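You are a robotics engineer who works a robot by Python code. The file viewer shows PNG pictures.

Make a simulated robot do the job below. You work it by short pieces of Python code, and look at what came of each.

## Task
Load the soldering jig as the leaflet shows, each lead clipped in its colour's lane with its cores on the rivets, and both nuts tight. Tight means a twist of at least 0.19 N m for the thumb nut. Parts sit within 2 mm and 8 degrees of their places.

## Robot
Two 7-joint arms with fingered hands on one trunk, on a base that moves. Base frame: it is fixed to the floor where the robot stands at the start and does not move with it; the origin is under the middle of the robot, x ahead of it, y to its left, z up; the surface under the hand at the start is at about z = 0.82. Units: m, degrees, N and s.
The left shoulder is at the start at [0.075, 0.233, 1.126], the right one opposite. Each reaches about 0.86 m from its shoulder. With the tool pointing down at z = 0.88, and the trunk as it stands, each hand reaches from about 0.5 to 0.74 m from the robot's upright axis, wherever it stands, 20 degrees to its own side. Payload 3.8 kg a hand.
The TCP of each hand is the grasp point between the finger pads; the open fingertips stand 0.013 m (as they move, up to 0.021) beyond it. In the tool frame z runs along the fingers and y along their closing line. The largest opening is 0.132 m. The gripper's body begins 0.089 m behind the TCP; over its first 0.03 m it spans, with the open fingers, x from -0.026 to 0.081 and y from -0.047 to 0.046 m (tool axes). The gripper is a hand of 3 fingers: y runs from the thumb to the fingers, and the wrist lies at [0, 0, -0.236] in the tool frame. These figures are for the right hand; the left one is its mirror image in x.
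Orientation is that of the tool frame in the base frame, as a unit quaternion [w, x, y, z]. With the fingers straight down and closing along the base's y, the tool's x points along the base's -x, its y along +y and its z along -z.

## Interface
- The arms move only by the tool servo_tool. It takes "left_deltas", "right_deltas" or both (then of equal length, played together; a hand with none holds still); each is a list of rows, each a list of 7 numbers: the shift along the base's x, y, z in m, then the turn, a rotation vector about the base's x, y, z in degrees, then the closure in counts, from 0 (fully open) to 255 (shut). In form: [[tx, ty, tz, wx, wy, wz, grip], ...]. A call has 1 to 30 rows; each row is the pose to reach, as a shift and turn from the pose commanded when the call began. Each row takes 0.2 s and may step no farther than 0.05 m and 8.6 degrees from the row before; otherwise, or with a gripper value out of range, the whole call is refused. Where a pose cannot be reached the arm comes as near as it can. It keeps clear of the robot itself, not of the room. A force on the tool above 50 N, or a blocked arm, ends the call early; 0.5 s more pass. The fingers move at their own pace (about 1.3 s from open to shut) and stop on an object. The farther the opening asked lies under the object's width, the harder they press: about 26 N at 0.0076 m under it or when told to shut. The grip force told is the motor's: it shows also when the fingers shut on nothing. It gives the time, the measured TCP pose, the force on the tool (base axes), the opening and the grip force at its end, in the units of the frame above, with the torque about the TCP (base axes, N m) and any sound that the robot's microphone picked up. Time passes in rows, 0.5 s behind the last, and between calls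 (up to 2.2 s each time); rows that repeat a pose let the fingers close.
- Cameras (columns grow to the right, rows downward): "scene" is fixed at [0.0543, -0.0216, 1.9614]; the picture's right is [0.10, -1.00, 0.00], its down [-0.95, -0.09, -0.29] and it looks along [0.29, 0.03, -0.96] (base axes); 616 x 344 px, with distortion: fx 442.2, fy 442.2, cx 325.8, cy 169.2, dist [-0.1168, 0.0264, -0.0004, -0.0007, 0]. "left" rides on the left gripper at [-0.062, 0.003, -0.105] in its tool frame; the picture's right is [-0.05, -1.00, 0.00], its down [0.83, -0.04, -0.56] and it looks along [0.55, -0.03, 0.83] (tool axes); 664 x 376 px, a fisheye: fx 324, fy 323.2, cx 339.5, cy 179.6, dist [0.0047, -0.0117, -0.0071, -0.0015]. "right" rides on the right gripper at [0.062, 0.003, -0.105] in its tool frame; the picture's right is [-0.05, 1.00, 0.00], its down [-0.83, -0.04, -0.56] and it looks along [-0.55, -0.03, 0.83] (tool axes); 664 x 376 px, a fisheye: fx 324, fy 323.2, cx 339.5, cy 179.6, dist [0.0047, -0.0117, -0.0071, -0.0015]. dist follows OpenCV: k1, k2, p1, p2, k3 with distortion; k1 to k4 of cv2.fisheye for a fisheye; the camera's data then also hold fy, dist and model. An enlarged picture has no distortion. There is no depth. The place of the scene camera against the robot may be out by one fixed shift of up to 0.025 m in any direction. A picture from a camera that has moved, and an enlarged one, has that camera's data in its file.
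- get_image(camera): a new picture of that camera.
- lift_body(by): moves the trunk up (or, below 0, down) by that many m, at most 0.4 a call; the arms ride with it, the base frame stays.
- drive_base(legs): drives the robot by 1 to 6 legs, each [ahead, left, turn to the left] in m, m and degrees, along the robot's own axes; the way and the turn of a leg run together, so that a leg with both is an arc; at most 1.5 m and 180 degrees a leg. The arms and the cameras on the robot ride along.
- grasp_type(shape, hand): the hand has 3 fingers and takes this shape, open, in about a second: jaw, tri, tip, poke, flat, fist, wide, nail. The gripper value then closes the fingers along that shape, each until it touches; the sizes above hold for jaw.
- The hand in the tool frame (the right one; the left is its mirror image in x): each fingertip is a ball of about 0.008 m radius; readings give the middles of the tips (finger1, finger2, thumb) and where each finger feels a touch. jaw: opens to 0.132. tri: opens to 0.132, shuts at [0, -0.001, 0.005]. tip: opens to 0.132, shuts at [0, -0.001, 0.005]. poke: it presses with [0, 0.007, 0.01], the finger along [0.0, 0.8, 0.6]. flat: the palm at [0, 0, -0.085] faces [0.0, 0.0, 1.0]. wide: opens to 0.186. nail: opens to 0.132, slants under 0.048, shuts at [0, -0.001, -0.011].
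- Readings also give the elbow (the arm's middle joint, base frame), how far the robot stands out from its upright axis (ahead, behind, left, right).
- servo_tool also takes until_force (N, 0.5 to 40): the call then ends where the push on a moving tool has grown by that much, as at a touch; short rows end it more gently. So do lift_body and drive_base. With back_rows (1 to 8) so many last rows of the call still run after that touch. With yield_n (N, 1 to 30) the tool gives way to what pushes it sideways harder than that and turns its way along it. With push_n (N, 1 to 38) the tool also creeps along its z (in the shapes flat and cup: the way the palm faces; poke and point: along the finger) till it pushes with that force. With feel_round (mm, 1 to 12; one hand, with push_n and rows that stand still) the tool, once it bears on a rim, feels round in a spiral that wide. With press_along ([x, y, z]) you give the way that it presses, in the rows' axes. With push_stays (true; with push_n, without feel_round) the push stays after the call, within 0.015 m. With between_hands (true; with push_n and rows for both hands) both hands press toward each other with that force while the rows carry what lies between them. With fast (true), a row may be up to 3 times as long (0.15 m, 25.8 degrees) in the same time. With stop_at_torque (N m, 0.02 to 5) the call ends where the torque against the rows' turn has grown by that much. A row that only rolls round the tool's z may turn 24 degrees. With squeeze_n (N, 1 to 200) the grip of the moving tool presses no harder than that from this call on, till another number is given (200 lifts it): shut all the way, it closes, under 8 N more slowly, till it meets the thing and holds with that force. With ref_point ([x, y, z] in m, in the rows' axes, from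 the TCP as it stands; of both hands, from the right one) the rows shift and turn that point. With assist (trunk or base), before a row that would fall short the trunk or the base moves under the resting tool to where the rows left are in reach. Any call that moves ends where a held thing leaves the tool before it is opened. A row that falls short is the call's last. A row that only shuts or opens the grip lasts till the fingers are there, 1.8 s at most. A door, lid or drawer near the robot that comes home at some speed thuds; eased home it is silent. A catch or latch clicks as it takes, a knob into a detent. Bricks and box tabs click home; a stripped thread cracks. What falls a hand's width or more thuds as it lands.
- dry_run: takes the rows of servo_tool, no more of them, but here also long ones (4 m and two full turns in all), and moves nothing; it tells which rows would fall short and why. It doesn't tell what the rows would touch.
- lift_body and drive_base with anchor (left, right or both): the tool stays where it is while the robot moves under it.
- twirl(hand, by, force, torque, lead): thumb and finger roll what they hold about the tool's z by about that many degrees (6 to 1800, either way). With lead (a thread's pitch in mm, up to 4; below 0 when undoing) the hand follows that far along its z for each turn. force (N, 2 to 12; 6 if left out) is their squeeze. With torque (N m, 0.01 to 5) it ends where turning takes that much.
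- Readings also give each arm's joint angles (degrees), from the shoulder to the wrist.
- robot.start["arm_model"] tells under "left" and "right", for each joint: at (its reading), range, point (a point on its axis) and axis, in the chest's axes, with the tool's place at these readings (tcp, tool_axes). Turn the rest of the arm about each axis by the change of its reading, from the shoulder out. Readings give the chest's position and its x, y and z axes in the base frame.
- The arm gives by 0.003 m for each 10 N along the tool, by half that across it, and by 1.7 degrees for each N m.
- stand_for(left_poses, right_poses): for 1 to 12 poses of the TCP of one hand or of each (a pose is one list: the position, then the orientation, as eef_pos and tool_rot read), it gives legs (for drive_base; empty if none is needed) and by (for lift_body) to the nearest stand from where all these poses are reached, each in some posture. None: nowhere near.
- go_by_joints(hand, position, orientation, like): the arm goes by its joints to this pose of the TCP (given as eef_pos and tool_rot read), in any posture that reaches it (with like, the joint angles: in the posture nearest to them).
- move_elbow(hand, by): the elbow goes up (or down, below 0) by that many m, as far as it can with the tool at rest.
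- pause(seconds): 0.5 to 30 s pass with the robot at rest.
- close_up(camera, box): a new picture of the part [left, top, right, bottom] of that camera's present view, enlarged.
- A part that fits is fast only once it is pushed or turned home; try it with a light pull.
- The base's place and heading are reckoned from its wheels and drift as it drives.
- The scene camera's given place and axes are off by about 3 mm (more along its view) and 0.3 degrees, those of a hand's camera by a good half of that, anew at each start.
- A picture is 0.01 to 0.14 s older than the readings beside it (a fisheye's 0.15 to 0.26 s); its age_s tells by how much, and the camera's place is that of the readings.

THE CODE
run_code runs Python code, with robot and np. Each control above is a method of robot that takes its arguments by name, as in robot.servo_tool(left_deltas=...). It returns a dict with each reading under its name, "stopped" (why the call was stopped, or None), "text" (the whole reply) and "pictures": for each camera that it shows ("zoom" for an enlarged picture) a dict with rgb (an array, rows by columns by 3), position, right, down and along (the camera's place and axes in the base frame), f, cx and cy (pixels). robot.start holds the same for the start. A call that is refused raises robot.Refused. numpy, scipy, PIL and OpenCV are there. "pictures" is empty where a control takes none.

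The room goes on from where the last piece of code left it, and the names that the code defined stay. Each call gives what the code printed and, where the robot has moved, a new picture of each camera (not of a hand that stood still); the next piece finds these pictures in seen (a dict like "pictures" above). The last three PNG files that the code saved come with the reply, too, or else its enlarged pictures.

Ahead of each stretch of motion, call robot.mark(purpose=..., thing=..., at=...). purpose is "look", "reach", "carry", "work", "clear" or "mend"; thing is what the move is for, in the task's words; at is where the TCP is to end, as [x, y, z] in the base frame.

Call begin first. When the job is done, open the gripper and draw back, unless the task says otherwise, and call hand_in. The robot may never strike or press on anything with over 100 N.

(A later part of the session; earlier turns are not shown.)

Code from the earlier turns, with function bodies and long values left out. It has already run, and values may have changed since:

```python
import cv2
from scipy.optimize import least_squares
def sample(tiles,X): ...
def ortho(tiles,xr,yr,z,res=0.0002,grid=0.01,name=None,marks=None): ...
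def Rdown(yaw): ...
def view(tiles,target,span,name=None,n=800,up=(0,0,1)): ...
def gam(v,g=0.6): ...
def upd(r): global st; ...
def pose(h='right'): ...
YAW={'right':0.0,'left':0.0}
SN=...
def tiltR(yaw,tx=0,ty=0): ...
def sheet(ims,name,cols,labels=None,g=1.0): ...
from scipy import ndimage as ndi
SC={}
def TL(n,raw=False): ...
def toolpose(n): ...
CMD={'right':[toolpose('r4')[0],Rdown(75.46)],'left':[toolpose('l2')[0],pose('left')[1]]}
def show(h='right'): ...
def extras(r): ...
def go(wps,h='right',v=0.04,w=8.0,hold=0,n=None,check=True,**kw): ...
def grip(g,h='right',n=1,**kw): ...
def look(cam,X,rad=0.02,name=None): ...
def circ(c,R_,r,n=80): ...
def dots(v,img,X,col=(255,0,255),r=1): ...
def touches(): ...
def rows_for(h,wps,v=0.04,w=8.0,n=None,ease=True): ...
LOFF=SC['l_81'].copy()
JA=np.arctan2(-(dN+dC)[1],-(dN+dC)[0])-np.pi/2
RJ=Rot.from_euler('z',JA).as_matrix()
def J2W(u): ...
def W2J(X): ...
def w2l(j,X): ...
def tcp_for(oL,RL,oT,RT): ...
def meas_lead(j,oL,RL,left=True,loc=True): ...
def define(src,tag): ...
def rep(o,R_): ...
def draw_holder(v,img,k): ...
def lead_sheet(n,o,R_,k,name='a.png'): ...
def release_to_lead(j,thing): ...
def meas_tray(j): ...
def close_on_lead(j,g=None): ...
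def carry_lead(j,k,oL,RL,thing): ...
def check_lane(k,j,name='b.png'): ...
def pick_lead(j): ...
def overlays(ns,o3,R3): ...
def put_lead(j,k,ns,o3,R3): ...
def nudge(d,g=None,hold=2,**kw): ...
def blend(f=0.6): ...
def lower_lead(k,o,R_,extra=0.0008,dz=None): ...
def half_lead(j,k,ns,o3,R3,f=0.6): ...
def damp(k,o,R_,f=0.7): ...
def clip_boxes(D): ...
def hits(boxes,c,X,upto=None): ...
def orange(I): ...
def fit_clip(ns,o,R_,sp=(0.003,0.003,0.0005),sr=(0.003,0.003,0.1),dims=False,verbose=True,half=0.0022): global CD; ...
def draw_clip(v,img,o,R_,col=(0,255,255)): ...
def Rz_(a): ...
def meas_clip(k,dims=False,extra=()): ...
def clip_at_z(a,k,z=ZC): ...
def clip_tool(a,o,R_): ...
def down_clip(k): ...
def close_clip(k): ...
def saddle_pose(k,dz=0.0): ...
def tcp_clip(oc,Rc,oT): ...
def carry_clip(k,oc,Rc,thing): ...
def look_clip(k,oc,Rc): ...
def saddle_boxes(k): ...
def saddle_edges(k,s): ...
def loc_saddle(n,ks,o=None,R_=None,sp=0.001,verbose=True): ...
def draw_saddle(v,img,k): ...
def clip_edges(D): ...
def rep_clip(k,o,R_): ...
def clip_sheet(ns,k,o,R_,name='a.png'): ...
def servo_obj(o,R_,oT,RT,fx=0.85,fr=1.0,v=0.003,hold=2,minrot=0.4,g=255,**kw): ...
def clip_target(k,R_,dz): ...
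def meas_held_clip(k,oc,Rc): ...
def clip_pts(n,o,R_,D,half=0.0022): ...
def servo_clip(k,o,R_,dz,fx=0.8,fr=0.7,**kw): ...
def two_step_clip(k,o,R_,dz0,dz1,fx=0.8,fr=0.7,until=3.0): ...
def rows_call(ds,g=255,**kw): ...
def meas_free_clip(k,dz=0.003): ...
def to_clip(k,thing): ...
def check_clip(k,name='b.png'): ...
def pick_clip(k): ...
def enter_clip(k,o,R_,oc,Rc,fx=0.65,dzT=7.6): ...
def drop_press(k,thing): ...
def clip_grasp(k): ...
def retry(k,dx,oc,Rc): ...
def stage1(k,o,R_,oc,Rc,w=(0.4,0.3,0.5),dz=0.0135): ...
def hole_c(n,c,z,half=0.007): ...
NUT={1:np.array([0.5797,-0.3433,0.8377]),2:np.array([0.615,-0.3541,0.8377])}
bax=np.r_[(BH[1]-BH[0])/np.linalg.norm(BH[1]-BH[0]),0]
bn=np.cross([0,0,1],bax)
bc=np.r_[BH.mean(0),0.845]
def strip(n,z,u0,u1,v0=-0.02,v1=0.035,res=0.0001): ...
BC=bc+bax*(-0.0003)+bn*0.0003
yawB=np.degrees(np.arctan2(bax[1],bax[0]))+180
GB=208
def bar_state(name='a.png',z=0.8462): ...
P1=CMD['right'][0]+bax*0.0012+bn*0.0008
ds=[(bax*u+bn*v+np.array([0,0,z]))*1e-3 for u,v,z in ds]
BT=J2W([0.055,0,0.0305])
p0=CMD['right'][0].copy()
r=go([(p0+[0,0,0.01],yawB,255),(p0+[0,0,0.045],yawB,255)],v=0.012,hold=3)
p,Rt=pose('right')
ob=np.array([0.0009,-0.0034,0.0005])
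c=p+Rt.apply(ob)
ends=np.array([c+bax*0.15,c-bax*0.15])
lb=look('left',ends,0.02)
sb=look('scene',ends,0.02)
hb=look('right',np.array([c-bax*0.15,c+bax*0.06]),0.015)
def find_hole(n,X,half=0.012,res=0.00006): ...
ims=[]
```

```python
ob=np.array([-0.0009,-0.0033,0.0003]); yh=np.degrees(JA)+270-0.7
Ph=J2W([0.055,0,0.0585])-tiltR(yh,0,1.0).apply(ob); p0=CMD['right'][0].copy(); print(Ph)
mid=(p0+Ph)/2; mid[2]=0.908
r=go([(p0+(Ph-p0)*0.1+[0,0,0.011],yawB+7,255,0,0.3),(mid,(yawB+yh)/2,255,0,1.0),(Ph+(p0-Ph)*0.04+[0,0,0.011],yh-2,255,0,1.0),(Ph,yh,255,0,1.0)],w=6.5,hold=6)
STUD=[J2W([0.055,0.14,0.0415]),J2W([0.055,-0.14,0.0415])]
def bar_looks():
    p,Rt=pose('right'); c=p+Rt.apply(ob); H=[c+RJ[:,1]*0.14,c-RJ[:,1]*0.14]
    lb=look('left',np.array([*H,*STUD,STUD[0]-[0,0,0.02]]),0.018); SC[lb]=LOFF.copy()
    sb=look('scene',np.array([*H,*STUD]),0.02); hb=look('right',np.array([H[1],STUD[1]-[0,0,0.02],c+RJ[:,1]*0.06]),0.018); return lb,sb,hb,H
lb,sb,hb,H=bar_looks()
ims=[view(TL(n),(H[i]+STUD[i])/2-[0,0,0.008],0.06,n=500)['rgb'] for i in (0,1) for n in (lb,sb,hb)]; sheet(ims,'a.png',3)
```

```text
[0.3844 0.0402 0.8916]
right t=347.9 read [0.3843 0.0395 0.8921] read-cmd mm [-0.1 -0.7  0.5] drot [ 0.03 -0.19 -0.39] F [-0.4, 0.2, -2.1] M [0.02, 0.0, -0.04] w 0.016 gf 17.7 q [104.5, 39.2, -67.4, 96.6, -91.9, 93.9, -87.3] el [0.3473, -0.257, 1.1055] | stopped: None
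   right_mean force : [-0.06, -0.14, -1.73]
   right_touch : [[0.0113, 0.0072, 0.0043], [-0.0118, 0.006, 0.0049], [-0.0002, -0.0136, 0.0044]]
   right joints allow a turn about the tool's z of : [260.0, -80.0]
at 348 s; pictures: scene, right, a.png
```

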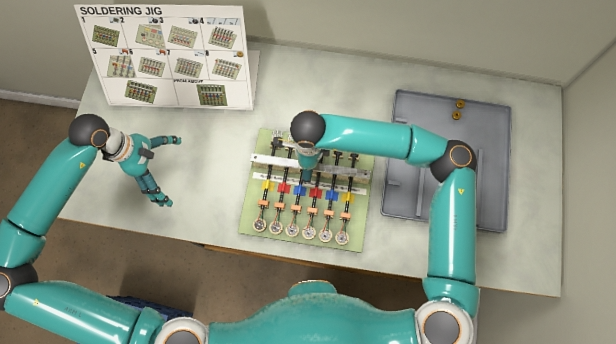

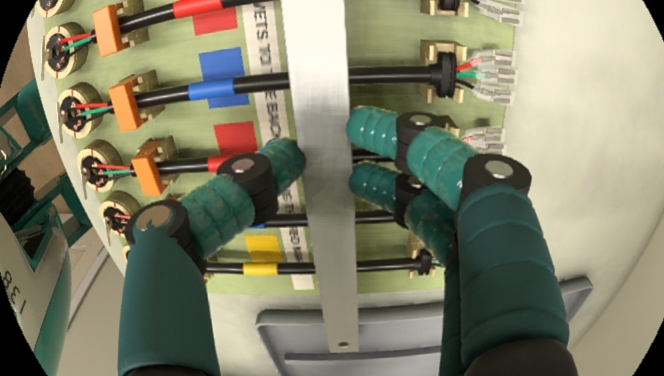

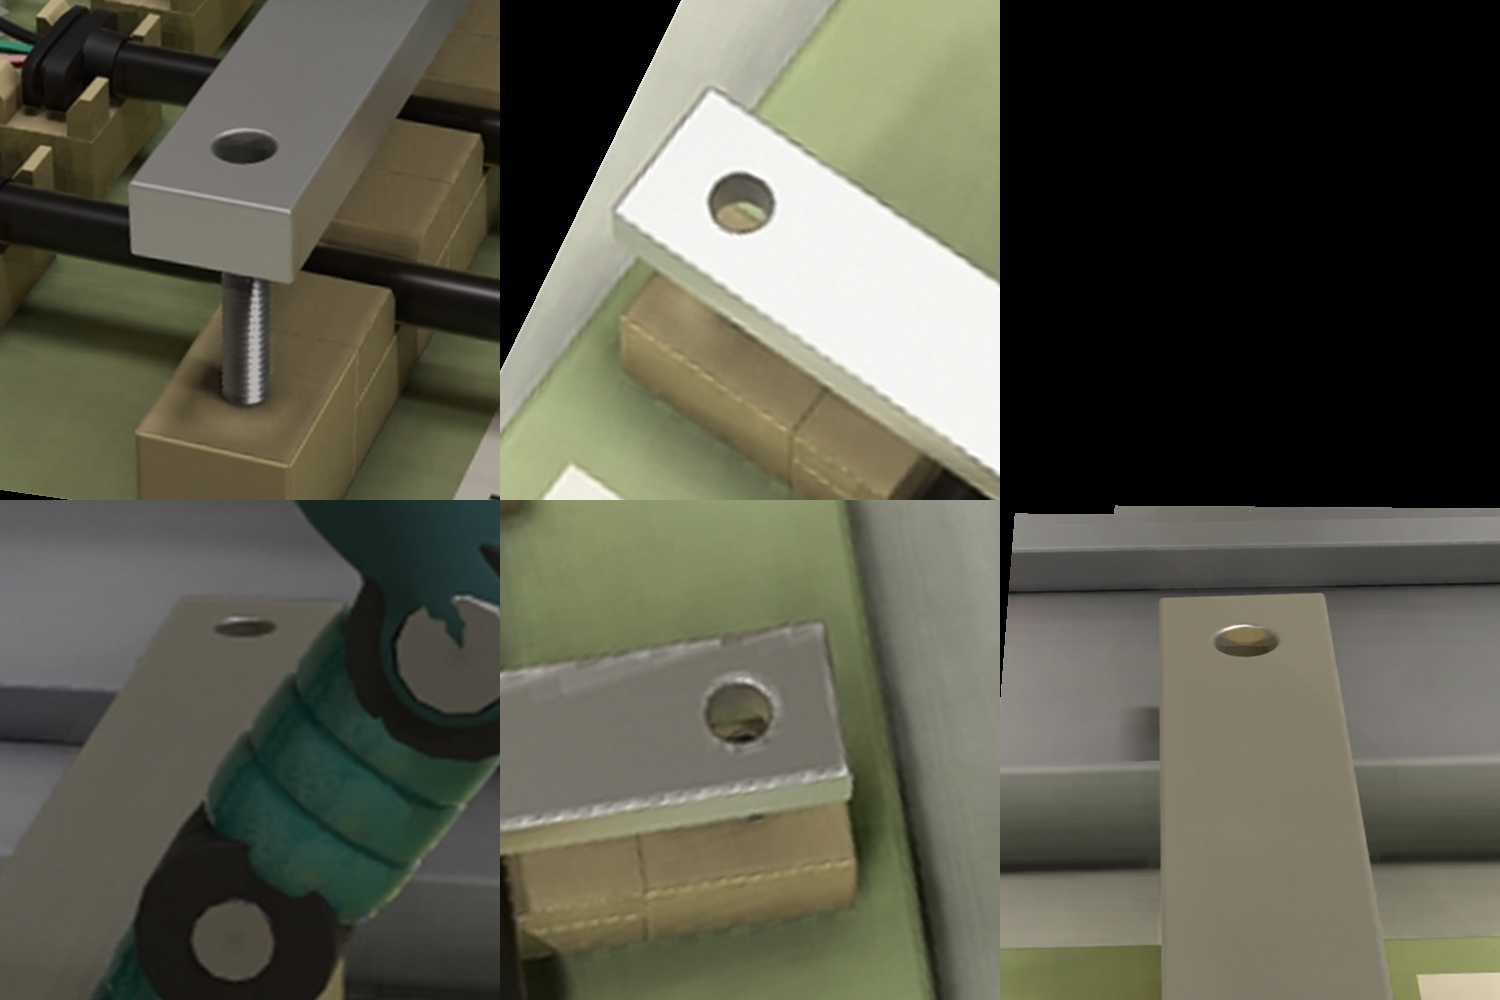

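```python
def circ_fit(n,X,r0,dr=0.0012,its=3,show=False):
    tl=TL(n); X=np.array(X,float); th=np.linspace(0,2*np.pi,72,endpoint=False); U=np.c_[np.cos(th),np.sin(th),0*th]
    for it in range(its):
        w=dr if it==0 else dr*0.6; s=np.arange(r0-w-0.0004,r0+w+0.0004,0.00004)
        I=sample(tl,(X+U[:,None,:]*s[None,:,None]).reshape(-1,3)).reshape(len(th),len(s),3)
        g=ndi.gaussian_filter1d(np.log(I.mean(2)+15),2.5,axis=1,order=1)[:,10:-10]; i=np.abs(g).argmax(1); rr=s[10:-10][i]; ok=np.abs(g).max(1)>0.008
        f=least_squares(lambda x:np.r_[(rr[ok]-U[ok,:2]@x[:2]-r0-x[2])/0.00015,x[2]/0.0002],np.zeros(3),x_scale=1e-3,loss='cauchy'); X[:2]+=f.x[:2]
    return X,r0+f.x[2],np.median(np.abs(f.fun))*0.15
def tri_pts(items):
    A=np.zeros((3,3)); b=np.zeros(3)
    for n,X,wt in items:
        c=TL(n)[0]['position']; d=(X-c)/np.linalg.norm(X-c); M=(np.eye(3)-np.outer(d,d))*wt; A+=M; b+=M@c
    P=np.linalg.solve(A,b); return P,[round(float(np.linalg.norm(np.cross(P-TL(n)[0]['position'],(X-TL(n)[0]['position'])/np.linalg.norm(X-TL(n)[0]['position'])))*1e3),2) for n,X,wt in items]
def inside(n,X):
    try: return (sample(TL(n),np.atleast_2d(X)).sum(1)>0).all()
    except Exception: return False
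for i in (0,1): print(i,[n for n in SN if inside(n,[STUD[i],STUD[i]-[0,0,0.021]])])
ims=[]
for i in (0,1):
    for n in (lb,sb,hb):
        im=find_hole(n,H[i]); cv2.circle(im,(200,200),int(0.0039/0.00006),(255,0,255),1); ims.append(im)
sheet(ims,'a.png',3); print([W2J(h)*1e3 for h in H])
```

```text
0 ['l0', 's0', 'r2', 'l2', 's1', 'l_88', 'l_90', 'l_96', 'l_98', 'l_100', 'l_104', 'l_106', 'l_108', 'l_110', 'r_113', 'l_114', 'r_115', 'l_116', 'r_117', 'l_118', 'l_120', 'l_124', 'l_126', 'l_128', 'l_130', 'l_132', 'l_139', 'l_141', 'l_143', 'l_146', 'l_248', 's_249']
1 ['l0', 's0', 'r1', 'r2', 'l1', 'l2b', 's1', 'l_58', 'l_60', 'r_j1', 'l_86', 'l_92', 'r_103', 'l_104', 'r_105', 'r_107', 'l_135', 's_238', 'l_239', 'r_242', 'r_243', 'r_244', 'l_245', 's_246', 'l_248', 's_249', 'r_250']
[array([ 54.9448, 139.224 ,  59.0059]), array([  54.9448, -140.776 ,   59.0059])]
at 348 s; pictures: a.png
```

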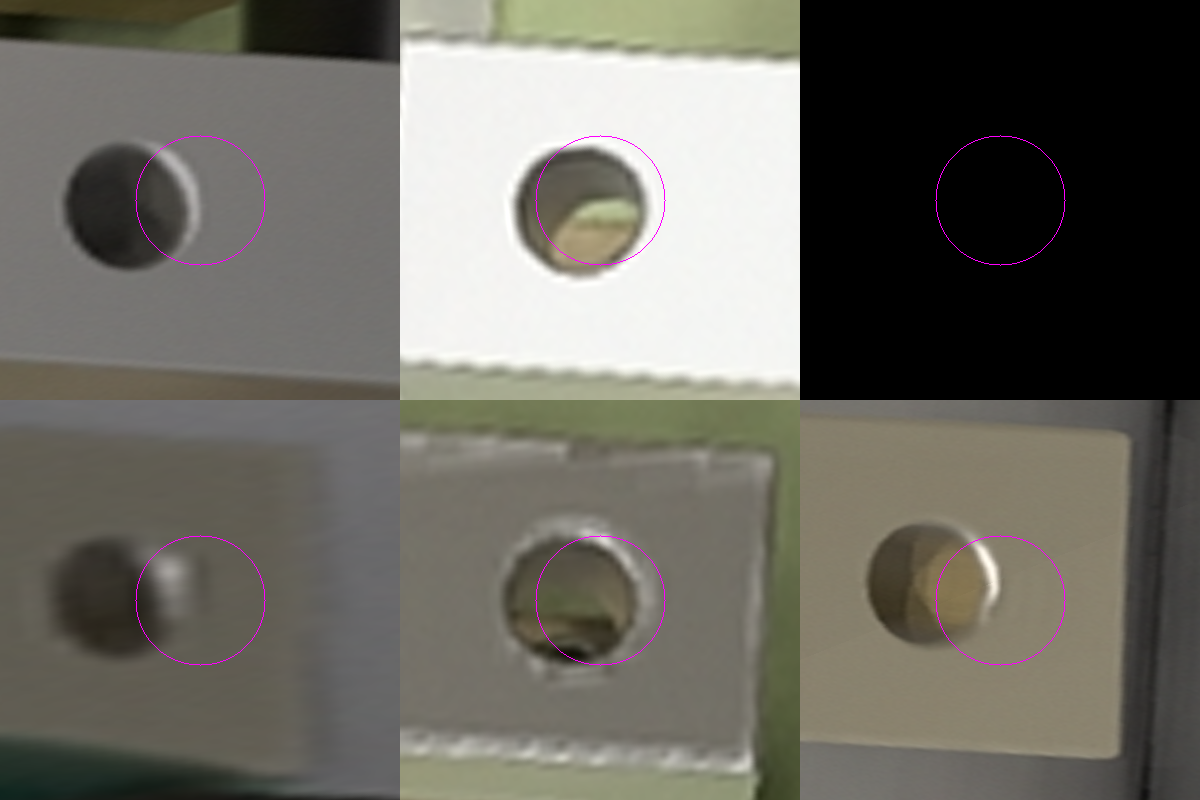

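```python
def px2w(X,u,v,res=0.00006): return X+np.array([(200-v)*res,(200-u)*res,0])
init={(0,lb):(132,204),(0,sb):(181,209),(1,lb):(125,197),(1,sb):(173,198),(1,hb):(134,183)}
HP=[]
for i in (0,1):
    it=[]
    for n,wt in ((lb,1.0),(sb,1.0),(hb,0.7)):
        if (i,n) in init: it.append((n,px2w(H[i],*init[i,n]),wt))
    P,res=tri_pts(it); HP.append(P); print(i,(W2J(P)*1e3).round(2),res)
print('spacing',np.linalg.norm(HP[0]-HP[1]))
def draw_stud(v,img,S,col=(255,0,255)):
    for z,r_ in ((0,0.002),(-0.001,0.003),(-0.0211,0.003)): dots(v,img,circ(S+[0,0,z],np.eye(3),r_,20),col,1)
ims=[]
for i,nn in ((0,['s1','l_146','r_117','r_113']),(1,['s1','s_246','r_107','l_239'])):
    for n in nn:
        v=view(TL(n),STUD[i]-[0,0,0.009],0.03,n=400); img=gam(v['rgb'],0.8).copy(); draw_stud(v,img,STUD[i]); ims.append(img)
sheet(ims,'a.png',4)
```

```text
0 [ 55.11 140.75  57.32] [0.27, 0.27]
1 [  55.41 -139.2    57.93] [0.16, 0.12, 0.28]
spacing 0.2799549277970752
at 348 s; pictures: a.png
```

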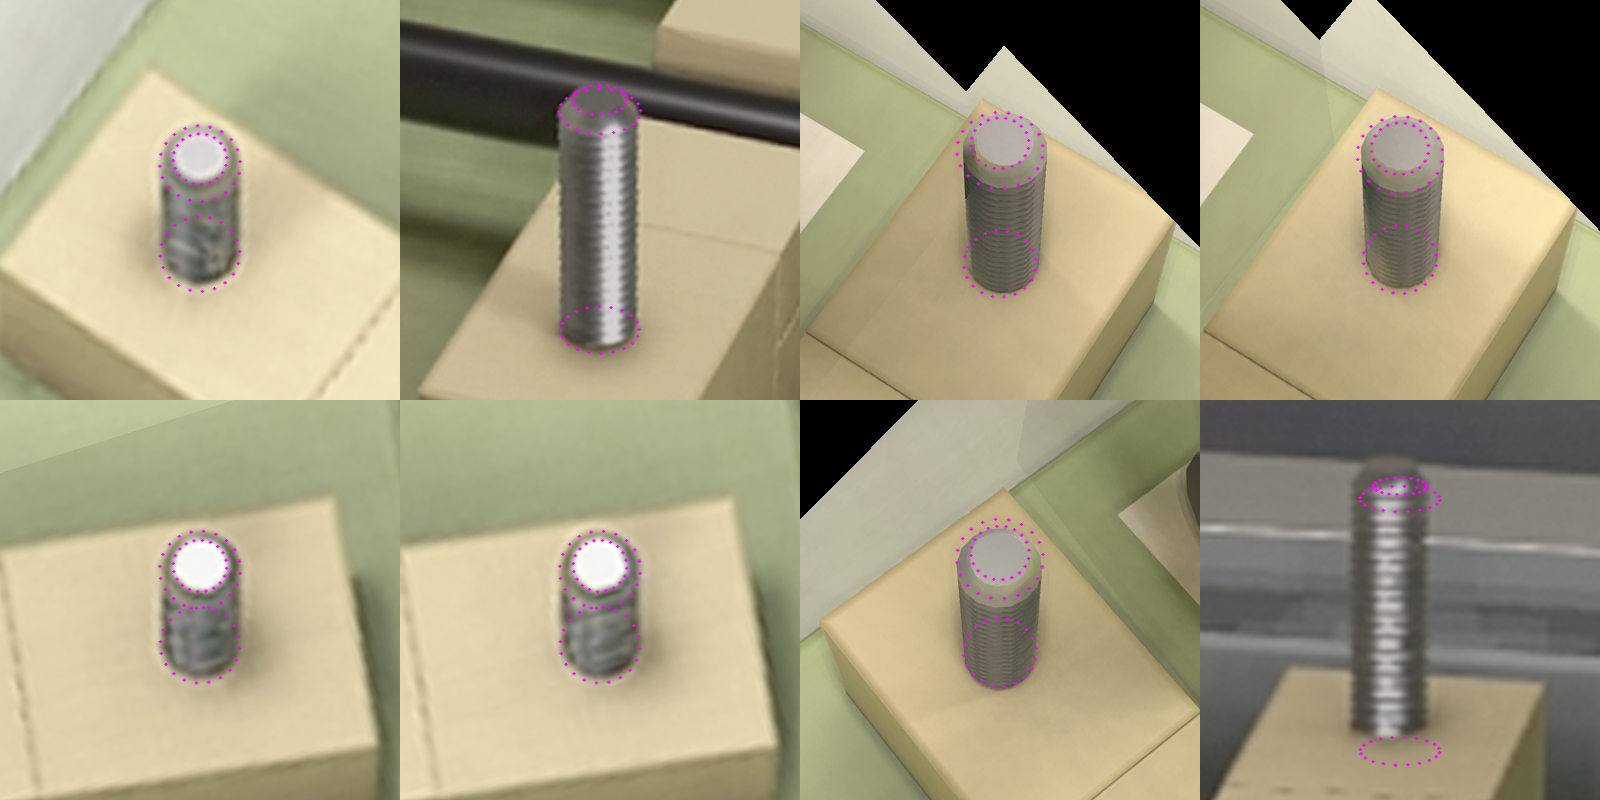

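```python
zs=[1.2,2.6,4.2,5.8,7.4,9.2,11.5,14,16.5,19,21.5,23.5,25.3,26.8,27.8,27.8]
r=rows_call([[-0.4,-0.65,-z] for z in zs],until_force=3.5)
lb,sb,hb,H=bar_looks()
ims=[view(TL(n),STUD[i]-[0,0,0.012],0.06,n=500)['rgb'] for i in (0,1) for n in (lb,sb,hb)]; sheet(ims,'a.png',3); print([W2J(h)*1e3 for h in H])
```

```text
right t=351.7 read [0.3837 0.0398 0.866 ] read-cmd mm [-0.3  0.2  2.2] drot [-0.13 -0.18 -0.31] F [-0.9, 1.0, -0.1] M [-0.02, 0.0, -0.01] w 0.0164 gf 17.8 q [102.2, 38.6, -69.0, 96.7, -94.4, 91.8, -87.3] el [0.3488, -0.2624, 1.0911] | stopped: stopped in row 16 (right hand): the force on the tool changed by as much as was asked; the commanded pose now lies on the row's line, as far along as the tool got
   right_touch : [[0.0107, 0.0079, 0.0047], [-0.0116, 0.0075, 0.0043], [-0.0004, -0.0133, 0.0035]]
   right joints allow a turn about the tool's z of : [260.0, -80.0]
   stopped in row 16 (right hand) : the force on the tool changed by as much as was asked; the commanded pose now lies on the row's line, as far along as the tool got
[array([ 54.3269, 139.4909,  32.8965]), array([  54.3269, -140.5091,   32.8965])]
at 352 s; pictures: scene, right, a.png
```

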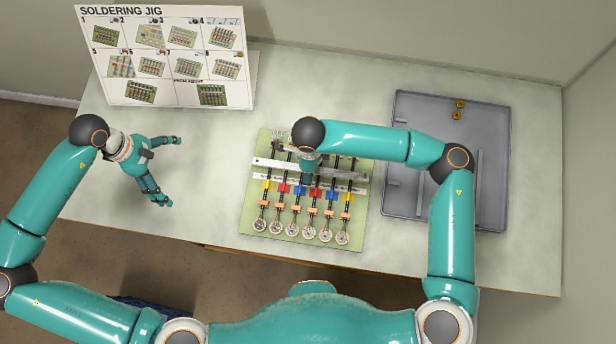

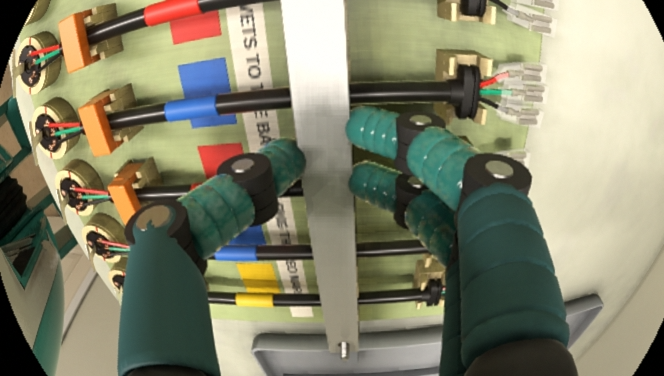

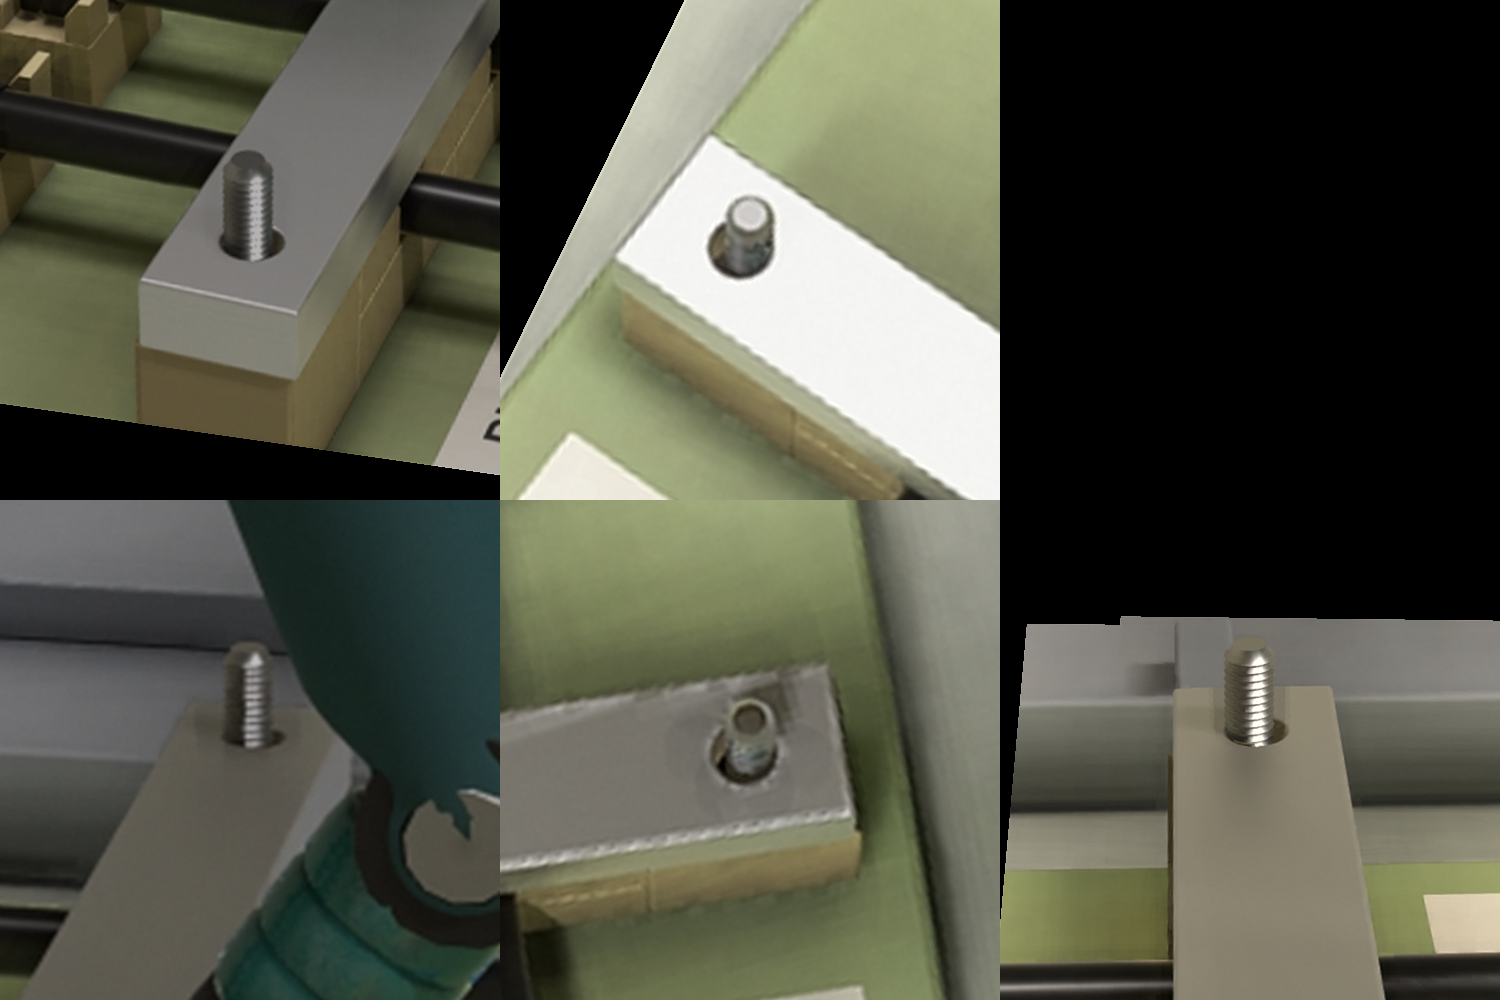

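```python
GN=199; p0=CMD['right'][0].copy(); y0=YAW['right']
robot.mark(purpose='clear',thing='bar',at=[float(x) for x in p0+[0,0,0.035]])
grip(GN)
NG=np.array([0,0.0013,0.0037])   # nut's top centre in the tool frame when gripped
yawN=173.2; P=NUT[1]-Rdown(yawN).apply(NG); Hn=P+[0,0,0.025]
robot.mark(purpose='reach',thing='first thumb nut',at=[float(x) for x in P])
mid=(p0+Hn)/2; mid[2]=0.905
r=go([(p0+[0,0,0.016],y0,GN),(np.r_[p0[:2]+(Hn-p0)[:2]*0.07,0.898],y0-5,GN),(mid,(y0+yawN)/2,GN),(np.r_[Hn[:2]-(Hn-p0)[:2]*0.05,0.884],yawN+3,GN),(Hn,yawN,GN)],hold=5)
print(r['right_fingertips'])
a=look('right',NUT[1]-[0,0,0.005],0.024)
ims=[np.array(ortho(TL(a),(NUT[1][0]-0.02,NUT[1][0]+0.02),(NUT[1][1]-0.025,NUT[1][1]+0.025),0.8377,res=0.00007,grid=0.005,marks=[NUT[1]]))]
lb=look('left',np.array([*STUD,STUD[0]-[0,0,0.02]]),0.018); SC[lb]=LOFF.copy()
ims.append(view(TL(lb),STUD[0]-[0,0,0.012],0.06,n=570)['rgb']); sheet(ims,'a.png',2)
```

```text
right t=352.9 read [0.3836 0.0398 0.8659] read-cmd mm [-0.4  0.2 -0.1] drot [ 0.03 -0.19 -0.31] F [-0.2, 0.1, 0.3] M [0.02, 0.0, -0.02] w 0.0297 gf 0.1 q [102.2, 38.6, -69.0, 96.6, -94.4, 91.8, -87.4] el [0.3488, -0.2624, 1.0911] | stopped: None
   right_mean force : [0.38, 0.06, 0.09]
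   right joints allow a turn about the tool's z of : [260.0, -80.0]
   tips [[0.0121, 0.0226, 0.0051], [-0.0119, 0.0222, 0.0046], [0.0, -0.0232, 0.0038]]
right t=356.8 read [ 0.5784 -0.3405  0.866 ] read-cmd mm [-1.5  1.5 -0.4] drot [-0.03 -0.46 -0.26] F [0.0, -0.3, 0.1] M [0.0, 0.0, 0.01] w 0.0298 gf 0.0 q [91.0, 68.6, -62.7, 61.0, -90.7, 89.8, -61.3] el [0.295, -0.4248, 1.1057] | stopped: None
   right_mean force : [0.02, -0.1, 0.07]
   right joints allow a turn about the tool's z of : [230.0, -110.0]
[[0.0121, 0.0226, 0.0051], [-0.0119, 0.0222, 0.0046], [0.0, -0.0232, 0.0038]]
at 357 s; pictures: scene, right, a.png
```

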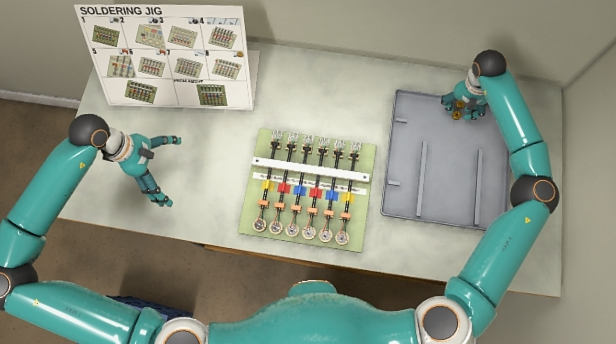

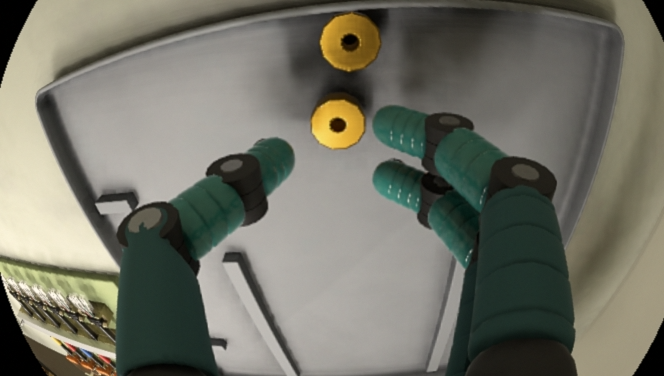

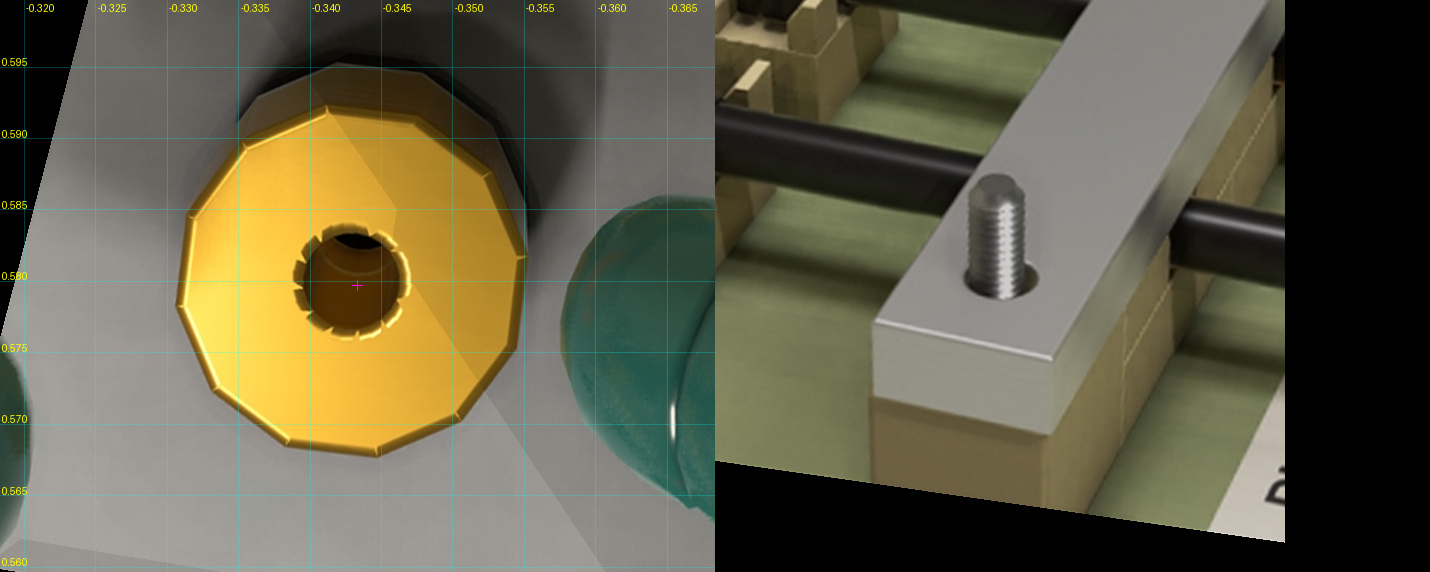

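```python
def nut_fit(n,X,R_=np.eye(3),verbose=True):
    """centre of the top face from the 12-gon's outline; X gives the plane"""
    tl=TL(n); cam=tl[0]['position']; X=np.array(X,float)
    Xh,r_,m=circ_fit(n,X,0.0041,dr=0.002)
    if verbose: print('hole',Xh,'r %.2f'%(r_*1e3),'med %.2f'%m)
    return Xh
NUT[1][:2]=[0.5799,-0.3429]; blend(0.4)
P=NUT[1]-Rdown(yawN).apply(NG)
p=CMD['right'][0]; d=RJ.T@(P-p)*1e3
zs=[3,7,11,15,18.5,21,22.5,23.7,24.7,25.7,26.7,26.7]; zs=[z+(-d[2]-25) if z>10 else z for z in zs]
r=rows_call([[d[0],d[1],-z] for z in zs],g=GN,until_force=2.5)
def nut_view(X,name='a.png'):
    a=look('right',X-[0,0,0.005],0.026); p,Rt=toolpose(a)
    im=np.array(ortho(TL(a),(X[0]-0.025,X[0]+0.025),(X[1]-0.03,X[1]+0.03),X[2],res=0.00008,grid=0.005,marks=[X,p])); 
    b=look('left',X,0.035); SC[b]=LOFF.copy(); sheet([im,gam(view(TL(b),X,0.07,n=625)['rgb'],0.7)],name,2); print('tool',p); return a,b
a,b=nut_view(NUT[1])
```

```text
right t=359.4 read [ 0.579  -0.3404  0.839 ] read-cmd mm [-1.1  1.2 -0.7] drot [-0.03 -0.46 -0.26] F [-1.0, -1.1, 0.6] M [0.04, -0.04, 0.0] w 0.0298 gf 0.1 q [88.9, 67.1, -63.1, 59.4, -91.3, 87.0, -62.1] el [0.2939, -0.4238, 1.0919] | stopped: None
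   right joints allow a turn about the tool's z of : [230.0, -110.0]
tool [ 0.5791 -0.341   0.8389]
at 359 s; pictures: scene, right, a.png
```

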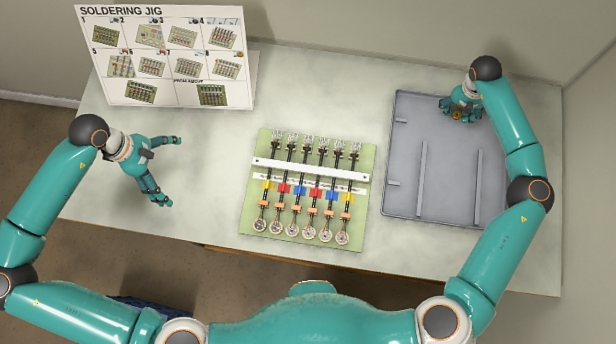

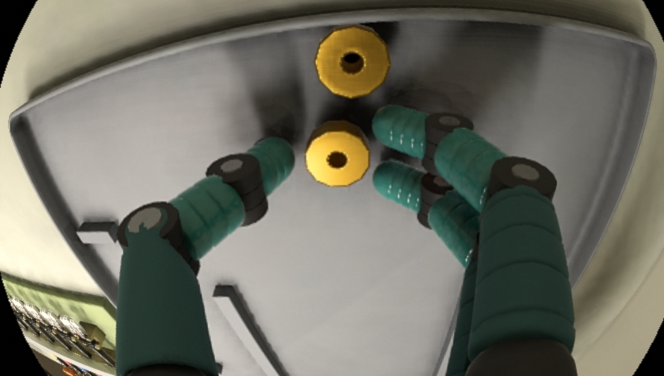

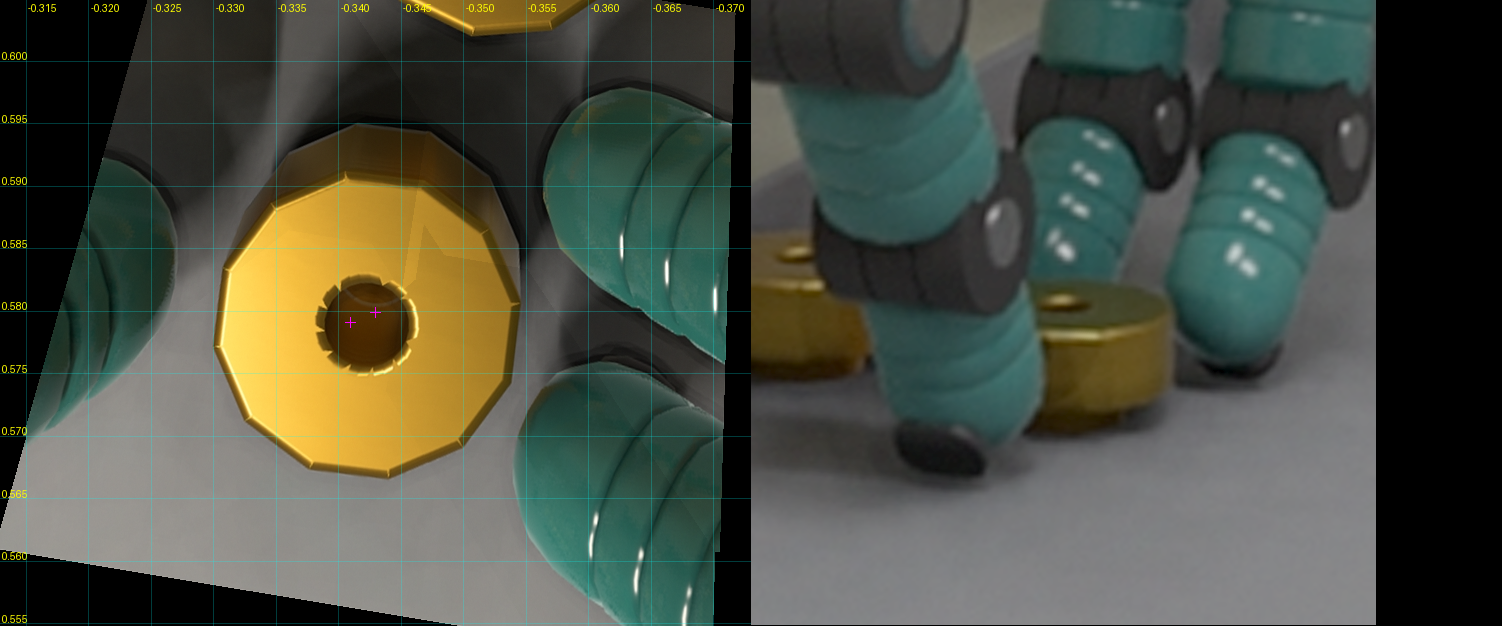

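```python
r=grip(255,squeeze_n=9)
a,b=nut_view(NUT[1])
```

```text
right t=360.5 read [ 0.5791 -0.3403  0.839 ] read-cmd mm [-1.   1.3 -0.7] drot [-0.03 -0.46 -0.26] F [0.3, 0.8, 0.1] M [0.04, 0.01, -0.01] w 0.0174 gf 8.9 q [88.9, 67.1, -63.1, 59.5, -91.3, 87.0, -62.1] el [0.2939, -0.4238, 1.0919] | stopped: None
   right_mean force : [-0.18, 0.02, 0.47]
   right_touch : [[0.0081, 0.0106, 0.0047], [-0.0074, 0.0117, 0.0048], [0.0011, -0.0104, 0.0041]]
   right joints allow a turn about the tool's z of : [230.0, -110.0]
   tips [[0.0123, 0.0163, 0.0049], [-0.0117, 0.0169, 0.0054], [-0.0004, -0.0176, 0.0043]]
tool [ 0.5792 -0.3409  0.8389]
at 361 s; pictures: scene, right, a.png
```

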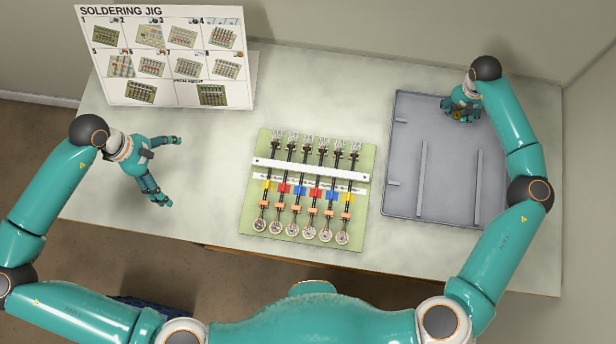

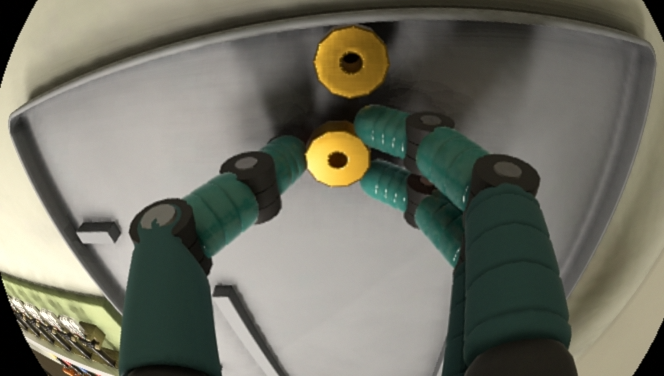

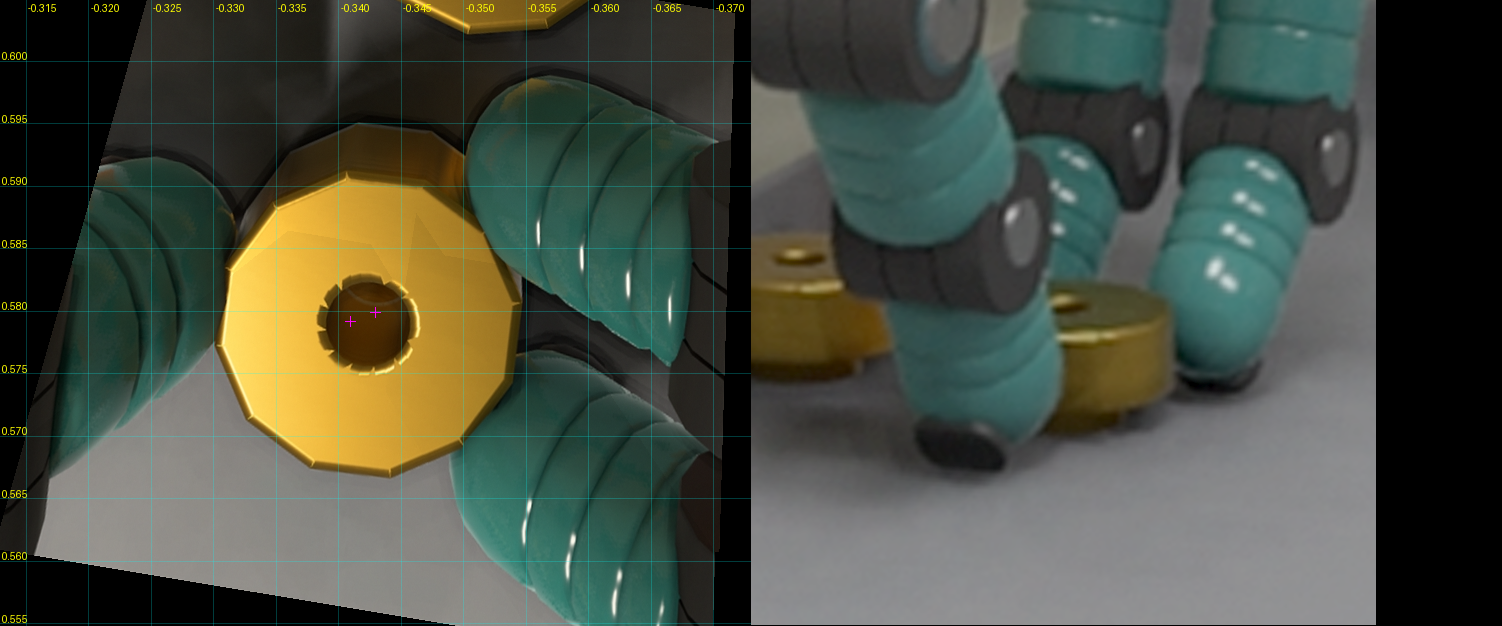

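```python
on=np.array([0.0,0.0015,0.0018]); NH=0.0127
def carry_nut(i,on,yh,thing):
    p0=CMD['right'][0].copy(); y0=YAW['right']
    Ph=STUD[i]+[0,0,NH+0.0045]-Rdown(yh).apply(on)
    robot.mark(purpose='carry',thing=thing,at=[float(x) for x in Ph-[0,0,0.0055]])
    d=(Ph-p0)[:2]; u=d/np.linalg.norm(d)
    wps=[(p0+[0,0,0.010],y0,255),(p0+[0,0,0.028],y0,255),(np.r_[p0[:2]+u*0.025,0.893],y0+(yh-y0)*0.06,255),(np.r_[p0[:2]+d*0.55,0.917],y0+(yh-y0)*0.58,255),(np.r_[Ph[:2]-u*0.02,0.908],yh+(y0-yh)*0.03,255),(Ph,yh,255)]
    rows,K=rows_for('right',wps,0.04,8.0); print(len(rows))
    r=go(wps,hold=min(5,30-len(rows))); assert touches()==3 and not r['stopped']
def nut_looks(i,name='a.png'):
    p,Rt=pose('right'); X=p+Rt.apply(on)
    a=look('right',np.array([X,STUD[i]-[0,0,0.012]]),0.03); b=look('left',np.array([X,STUD[i]-[0,0,0.02]]),0.025); SC[b]=LOFF.copy(); s=look('scene',X,0.03)
    c=(X+STUD[i])/2-[0,0,0.005]
    sheet([gam(view(TL(n),c,0.06,n=600)['rgb'],0.8) for n in (a,b,s)],name,3); return a,b,s,X
carry_nut(0,on,312.0,'first thumb nut')
a,b,s_,X=nut_looks(0)
```

```text
20
right t=365.7 read [0.3903 0.1777 0.8911] read-cmd mm [ 1.6 -0.6 -2.2] drot [-0.35 -0.22 -0.2 ] F [-0.5, -0.7, -1.0] M [0.02, -0.03, 0.04] w 0.0154 gf 9.3 q [112.4, 14.0, -69.6, 63.7, -94.1, 93.1, -140.0] el [0.3216, -0.1147, 1.1118] | stopped: None
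   right_mean force : [0.22, 0.18, -0.69]
   right_touch : [[0.008, 0.0108, 0.006], [-0.0074, 0.0118, 0.0049], [0.0006, -0.0099, 0.0039]]
   right joints allow a turn about the tool's z of : [310.0, -30.0]
at 366 s; pictures: scene, right, a.png
```

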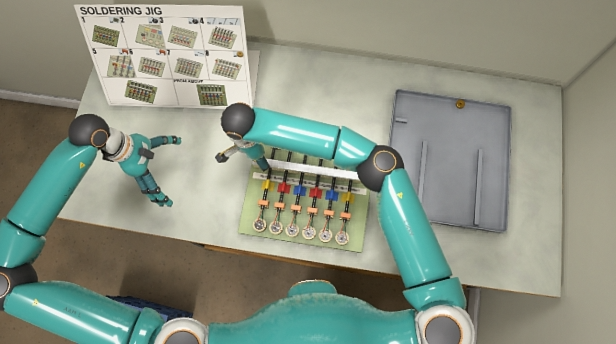

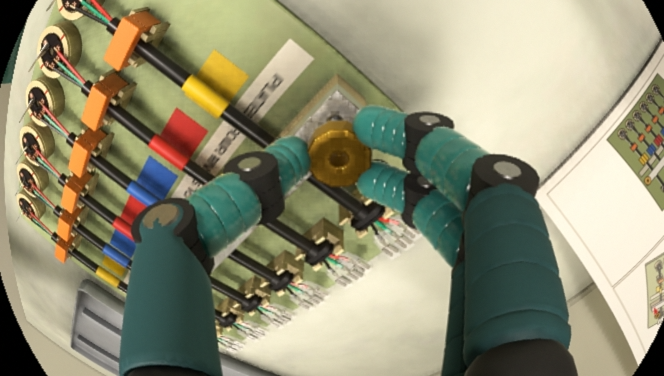

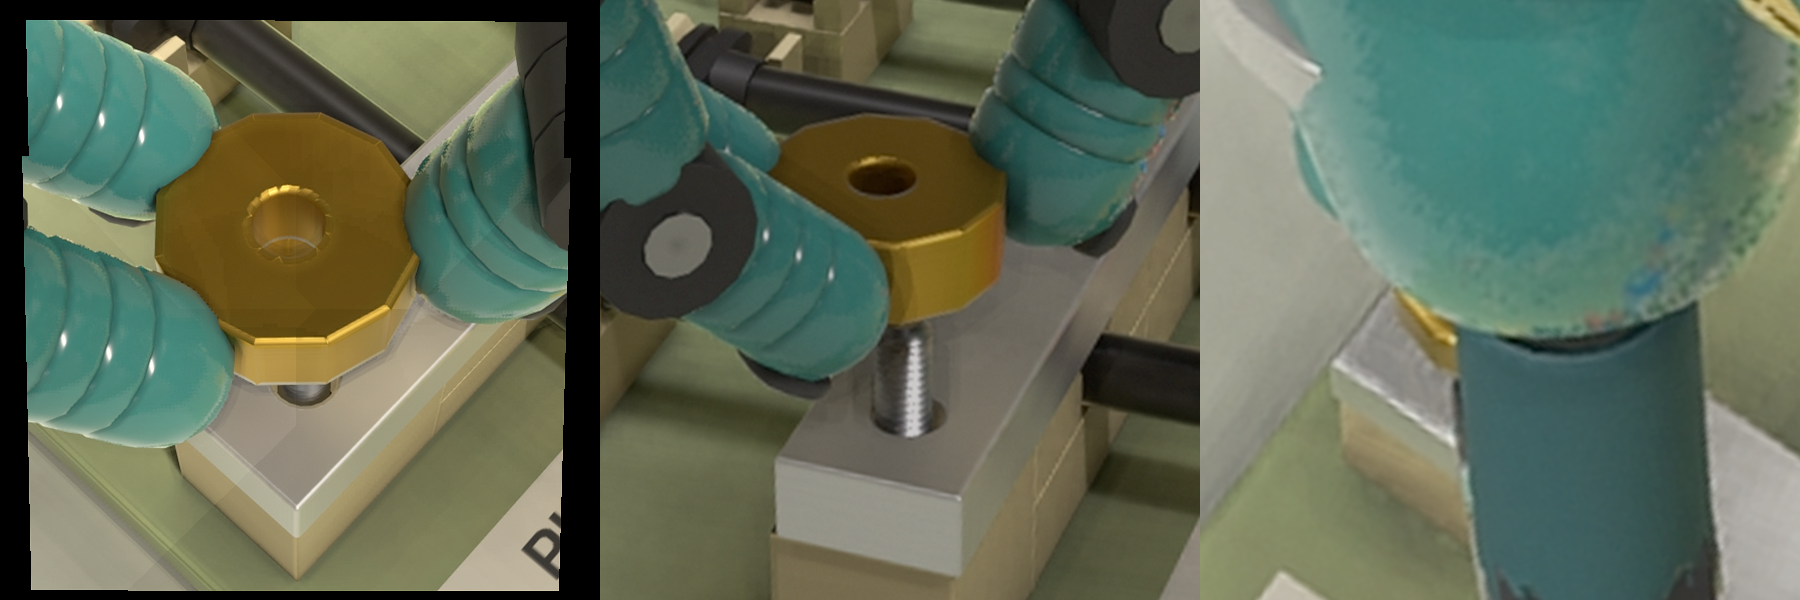

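```python
def jortho(n,c,z,half=0.02,res=0.00008):
    xs=np.arange(half,-half,-res); U,V=np.meshgrid(xs,xs,indexing='ij'); X=J2W(np.c_[c[0]+U.ravel(),c[1]+V.ravel(),np.full(U.size,z)])
    img=np.ascontiguousarray(sample(TL(n),X).reshape(*U.shape,3).clip(0,255).astype(np.uint8))
    for t in np.arange(-0.015,0.016,0.005):
        k=int(round((half-t)/res)); cv2.line(img,(k,0),(k,8),(255,255,0),1); cv2.line(img,(0,k),(8,k),(255,255,0),1); cv2.putText(img,'%d'%round((c[1]+t)*1e3),(k+2,20),0,0.4,(255,255,0),1); cv2.putText(img,'%d'%round((c[0]+t)*1e3),(10,k+4),0,0.4,(255,255,0),1)
    return img
print(sb,lb)
ims=[jortho(n,(0.055,0.14),0.0305) for n in (sb,lb,a)]+[jortho(n,(0.055,-0.14),0.0305) for n in (sb,lb,hb)]
sheet(ims,'a.png',3)
```

```text
s_252 l_255
at 366 s; pictures: a.png
```

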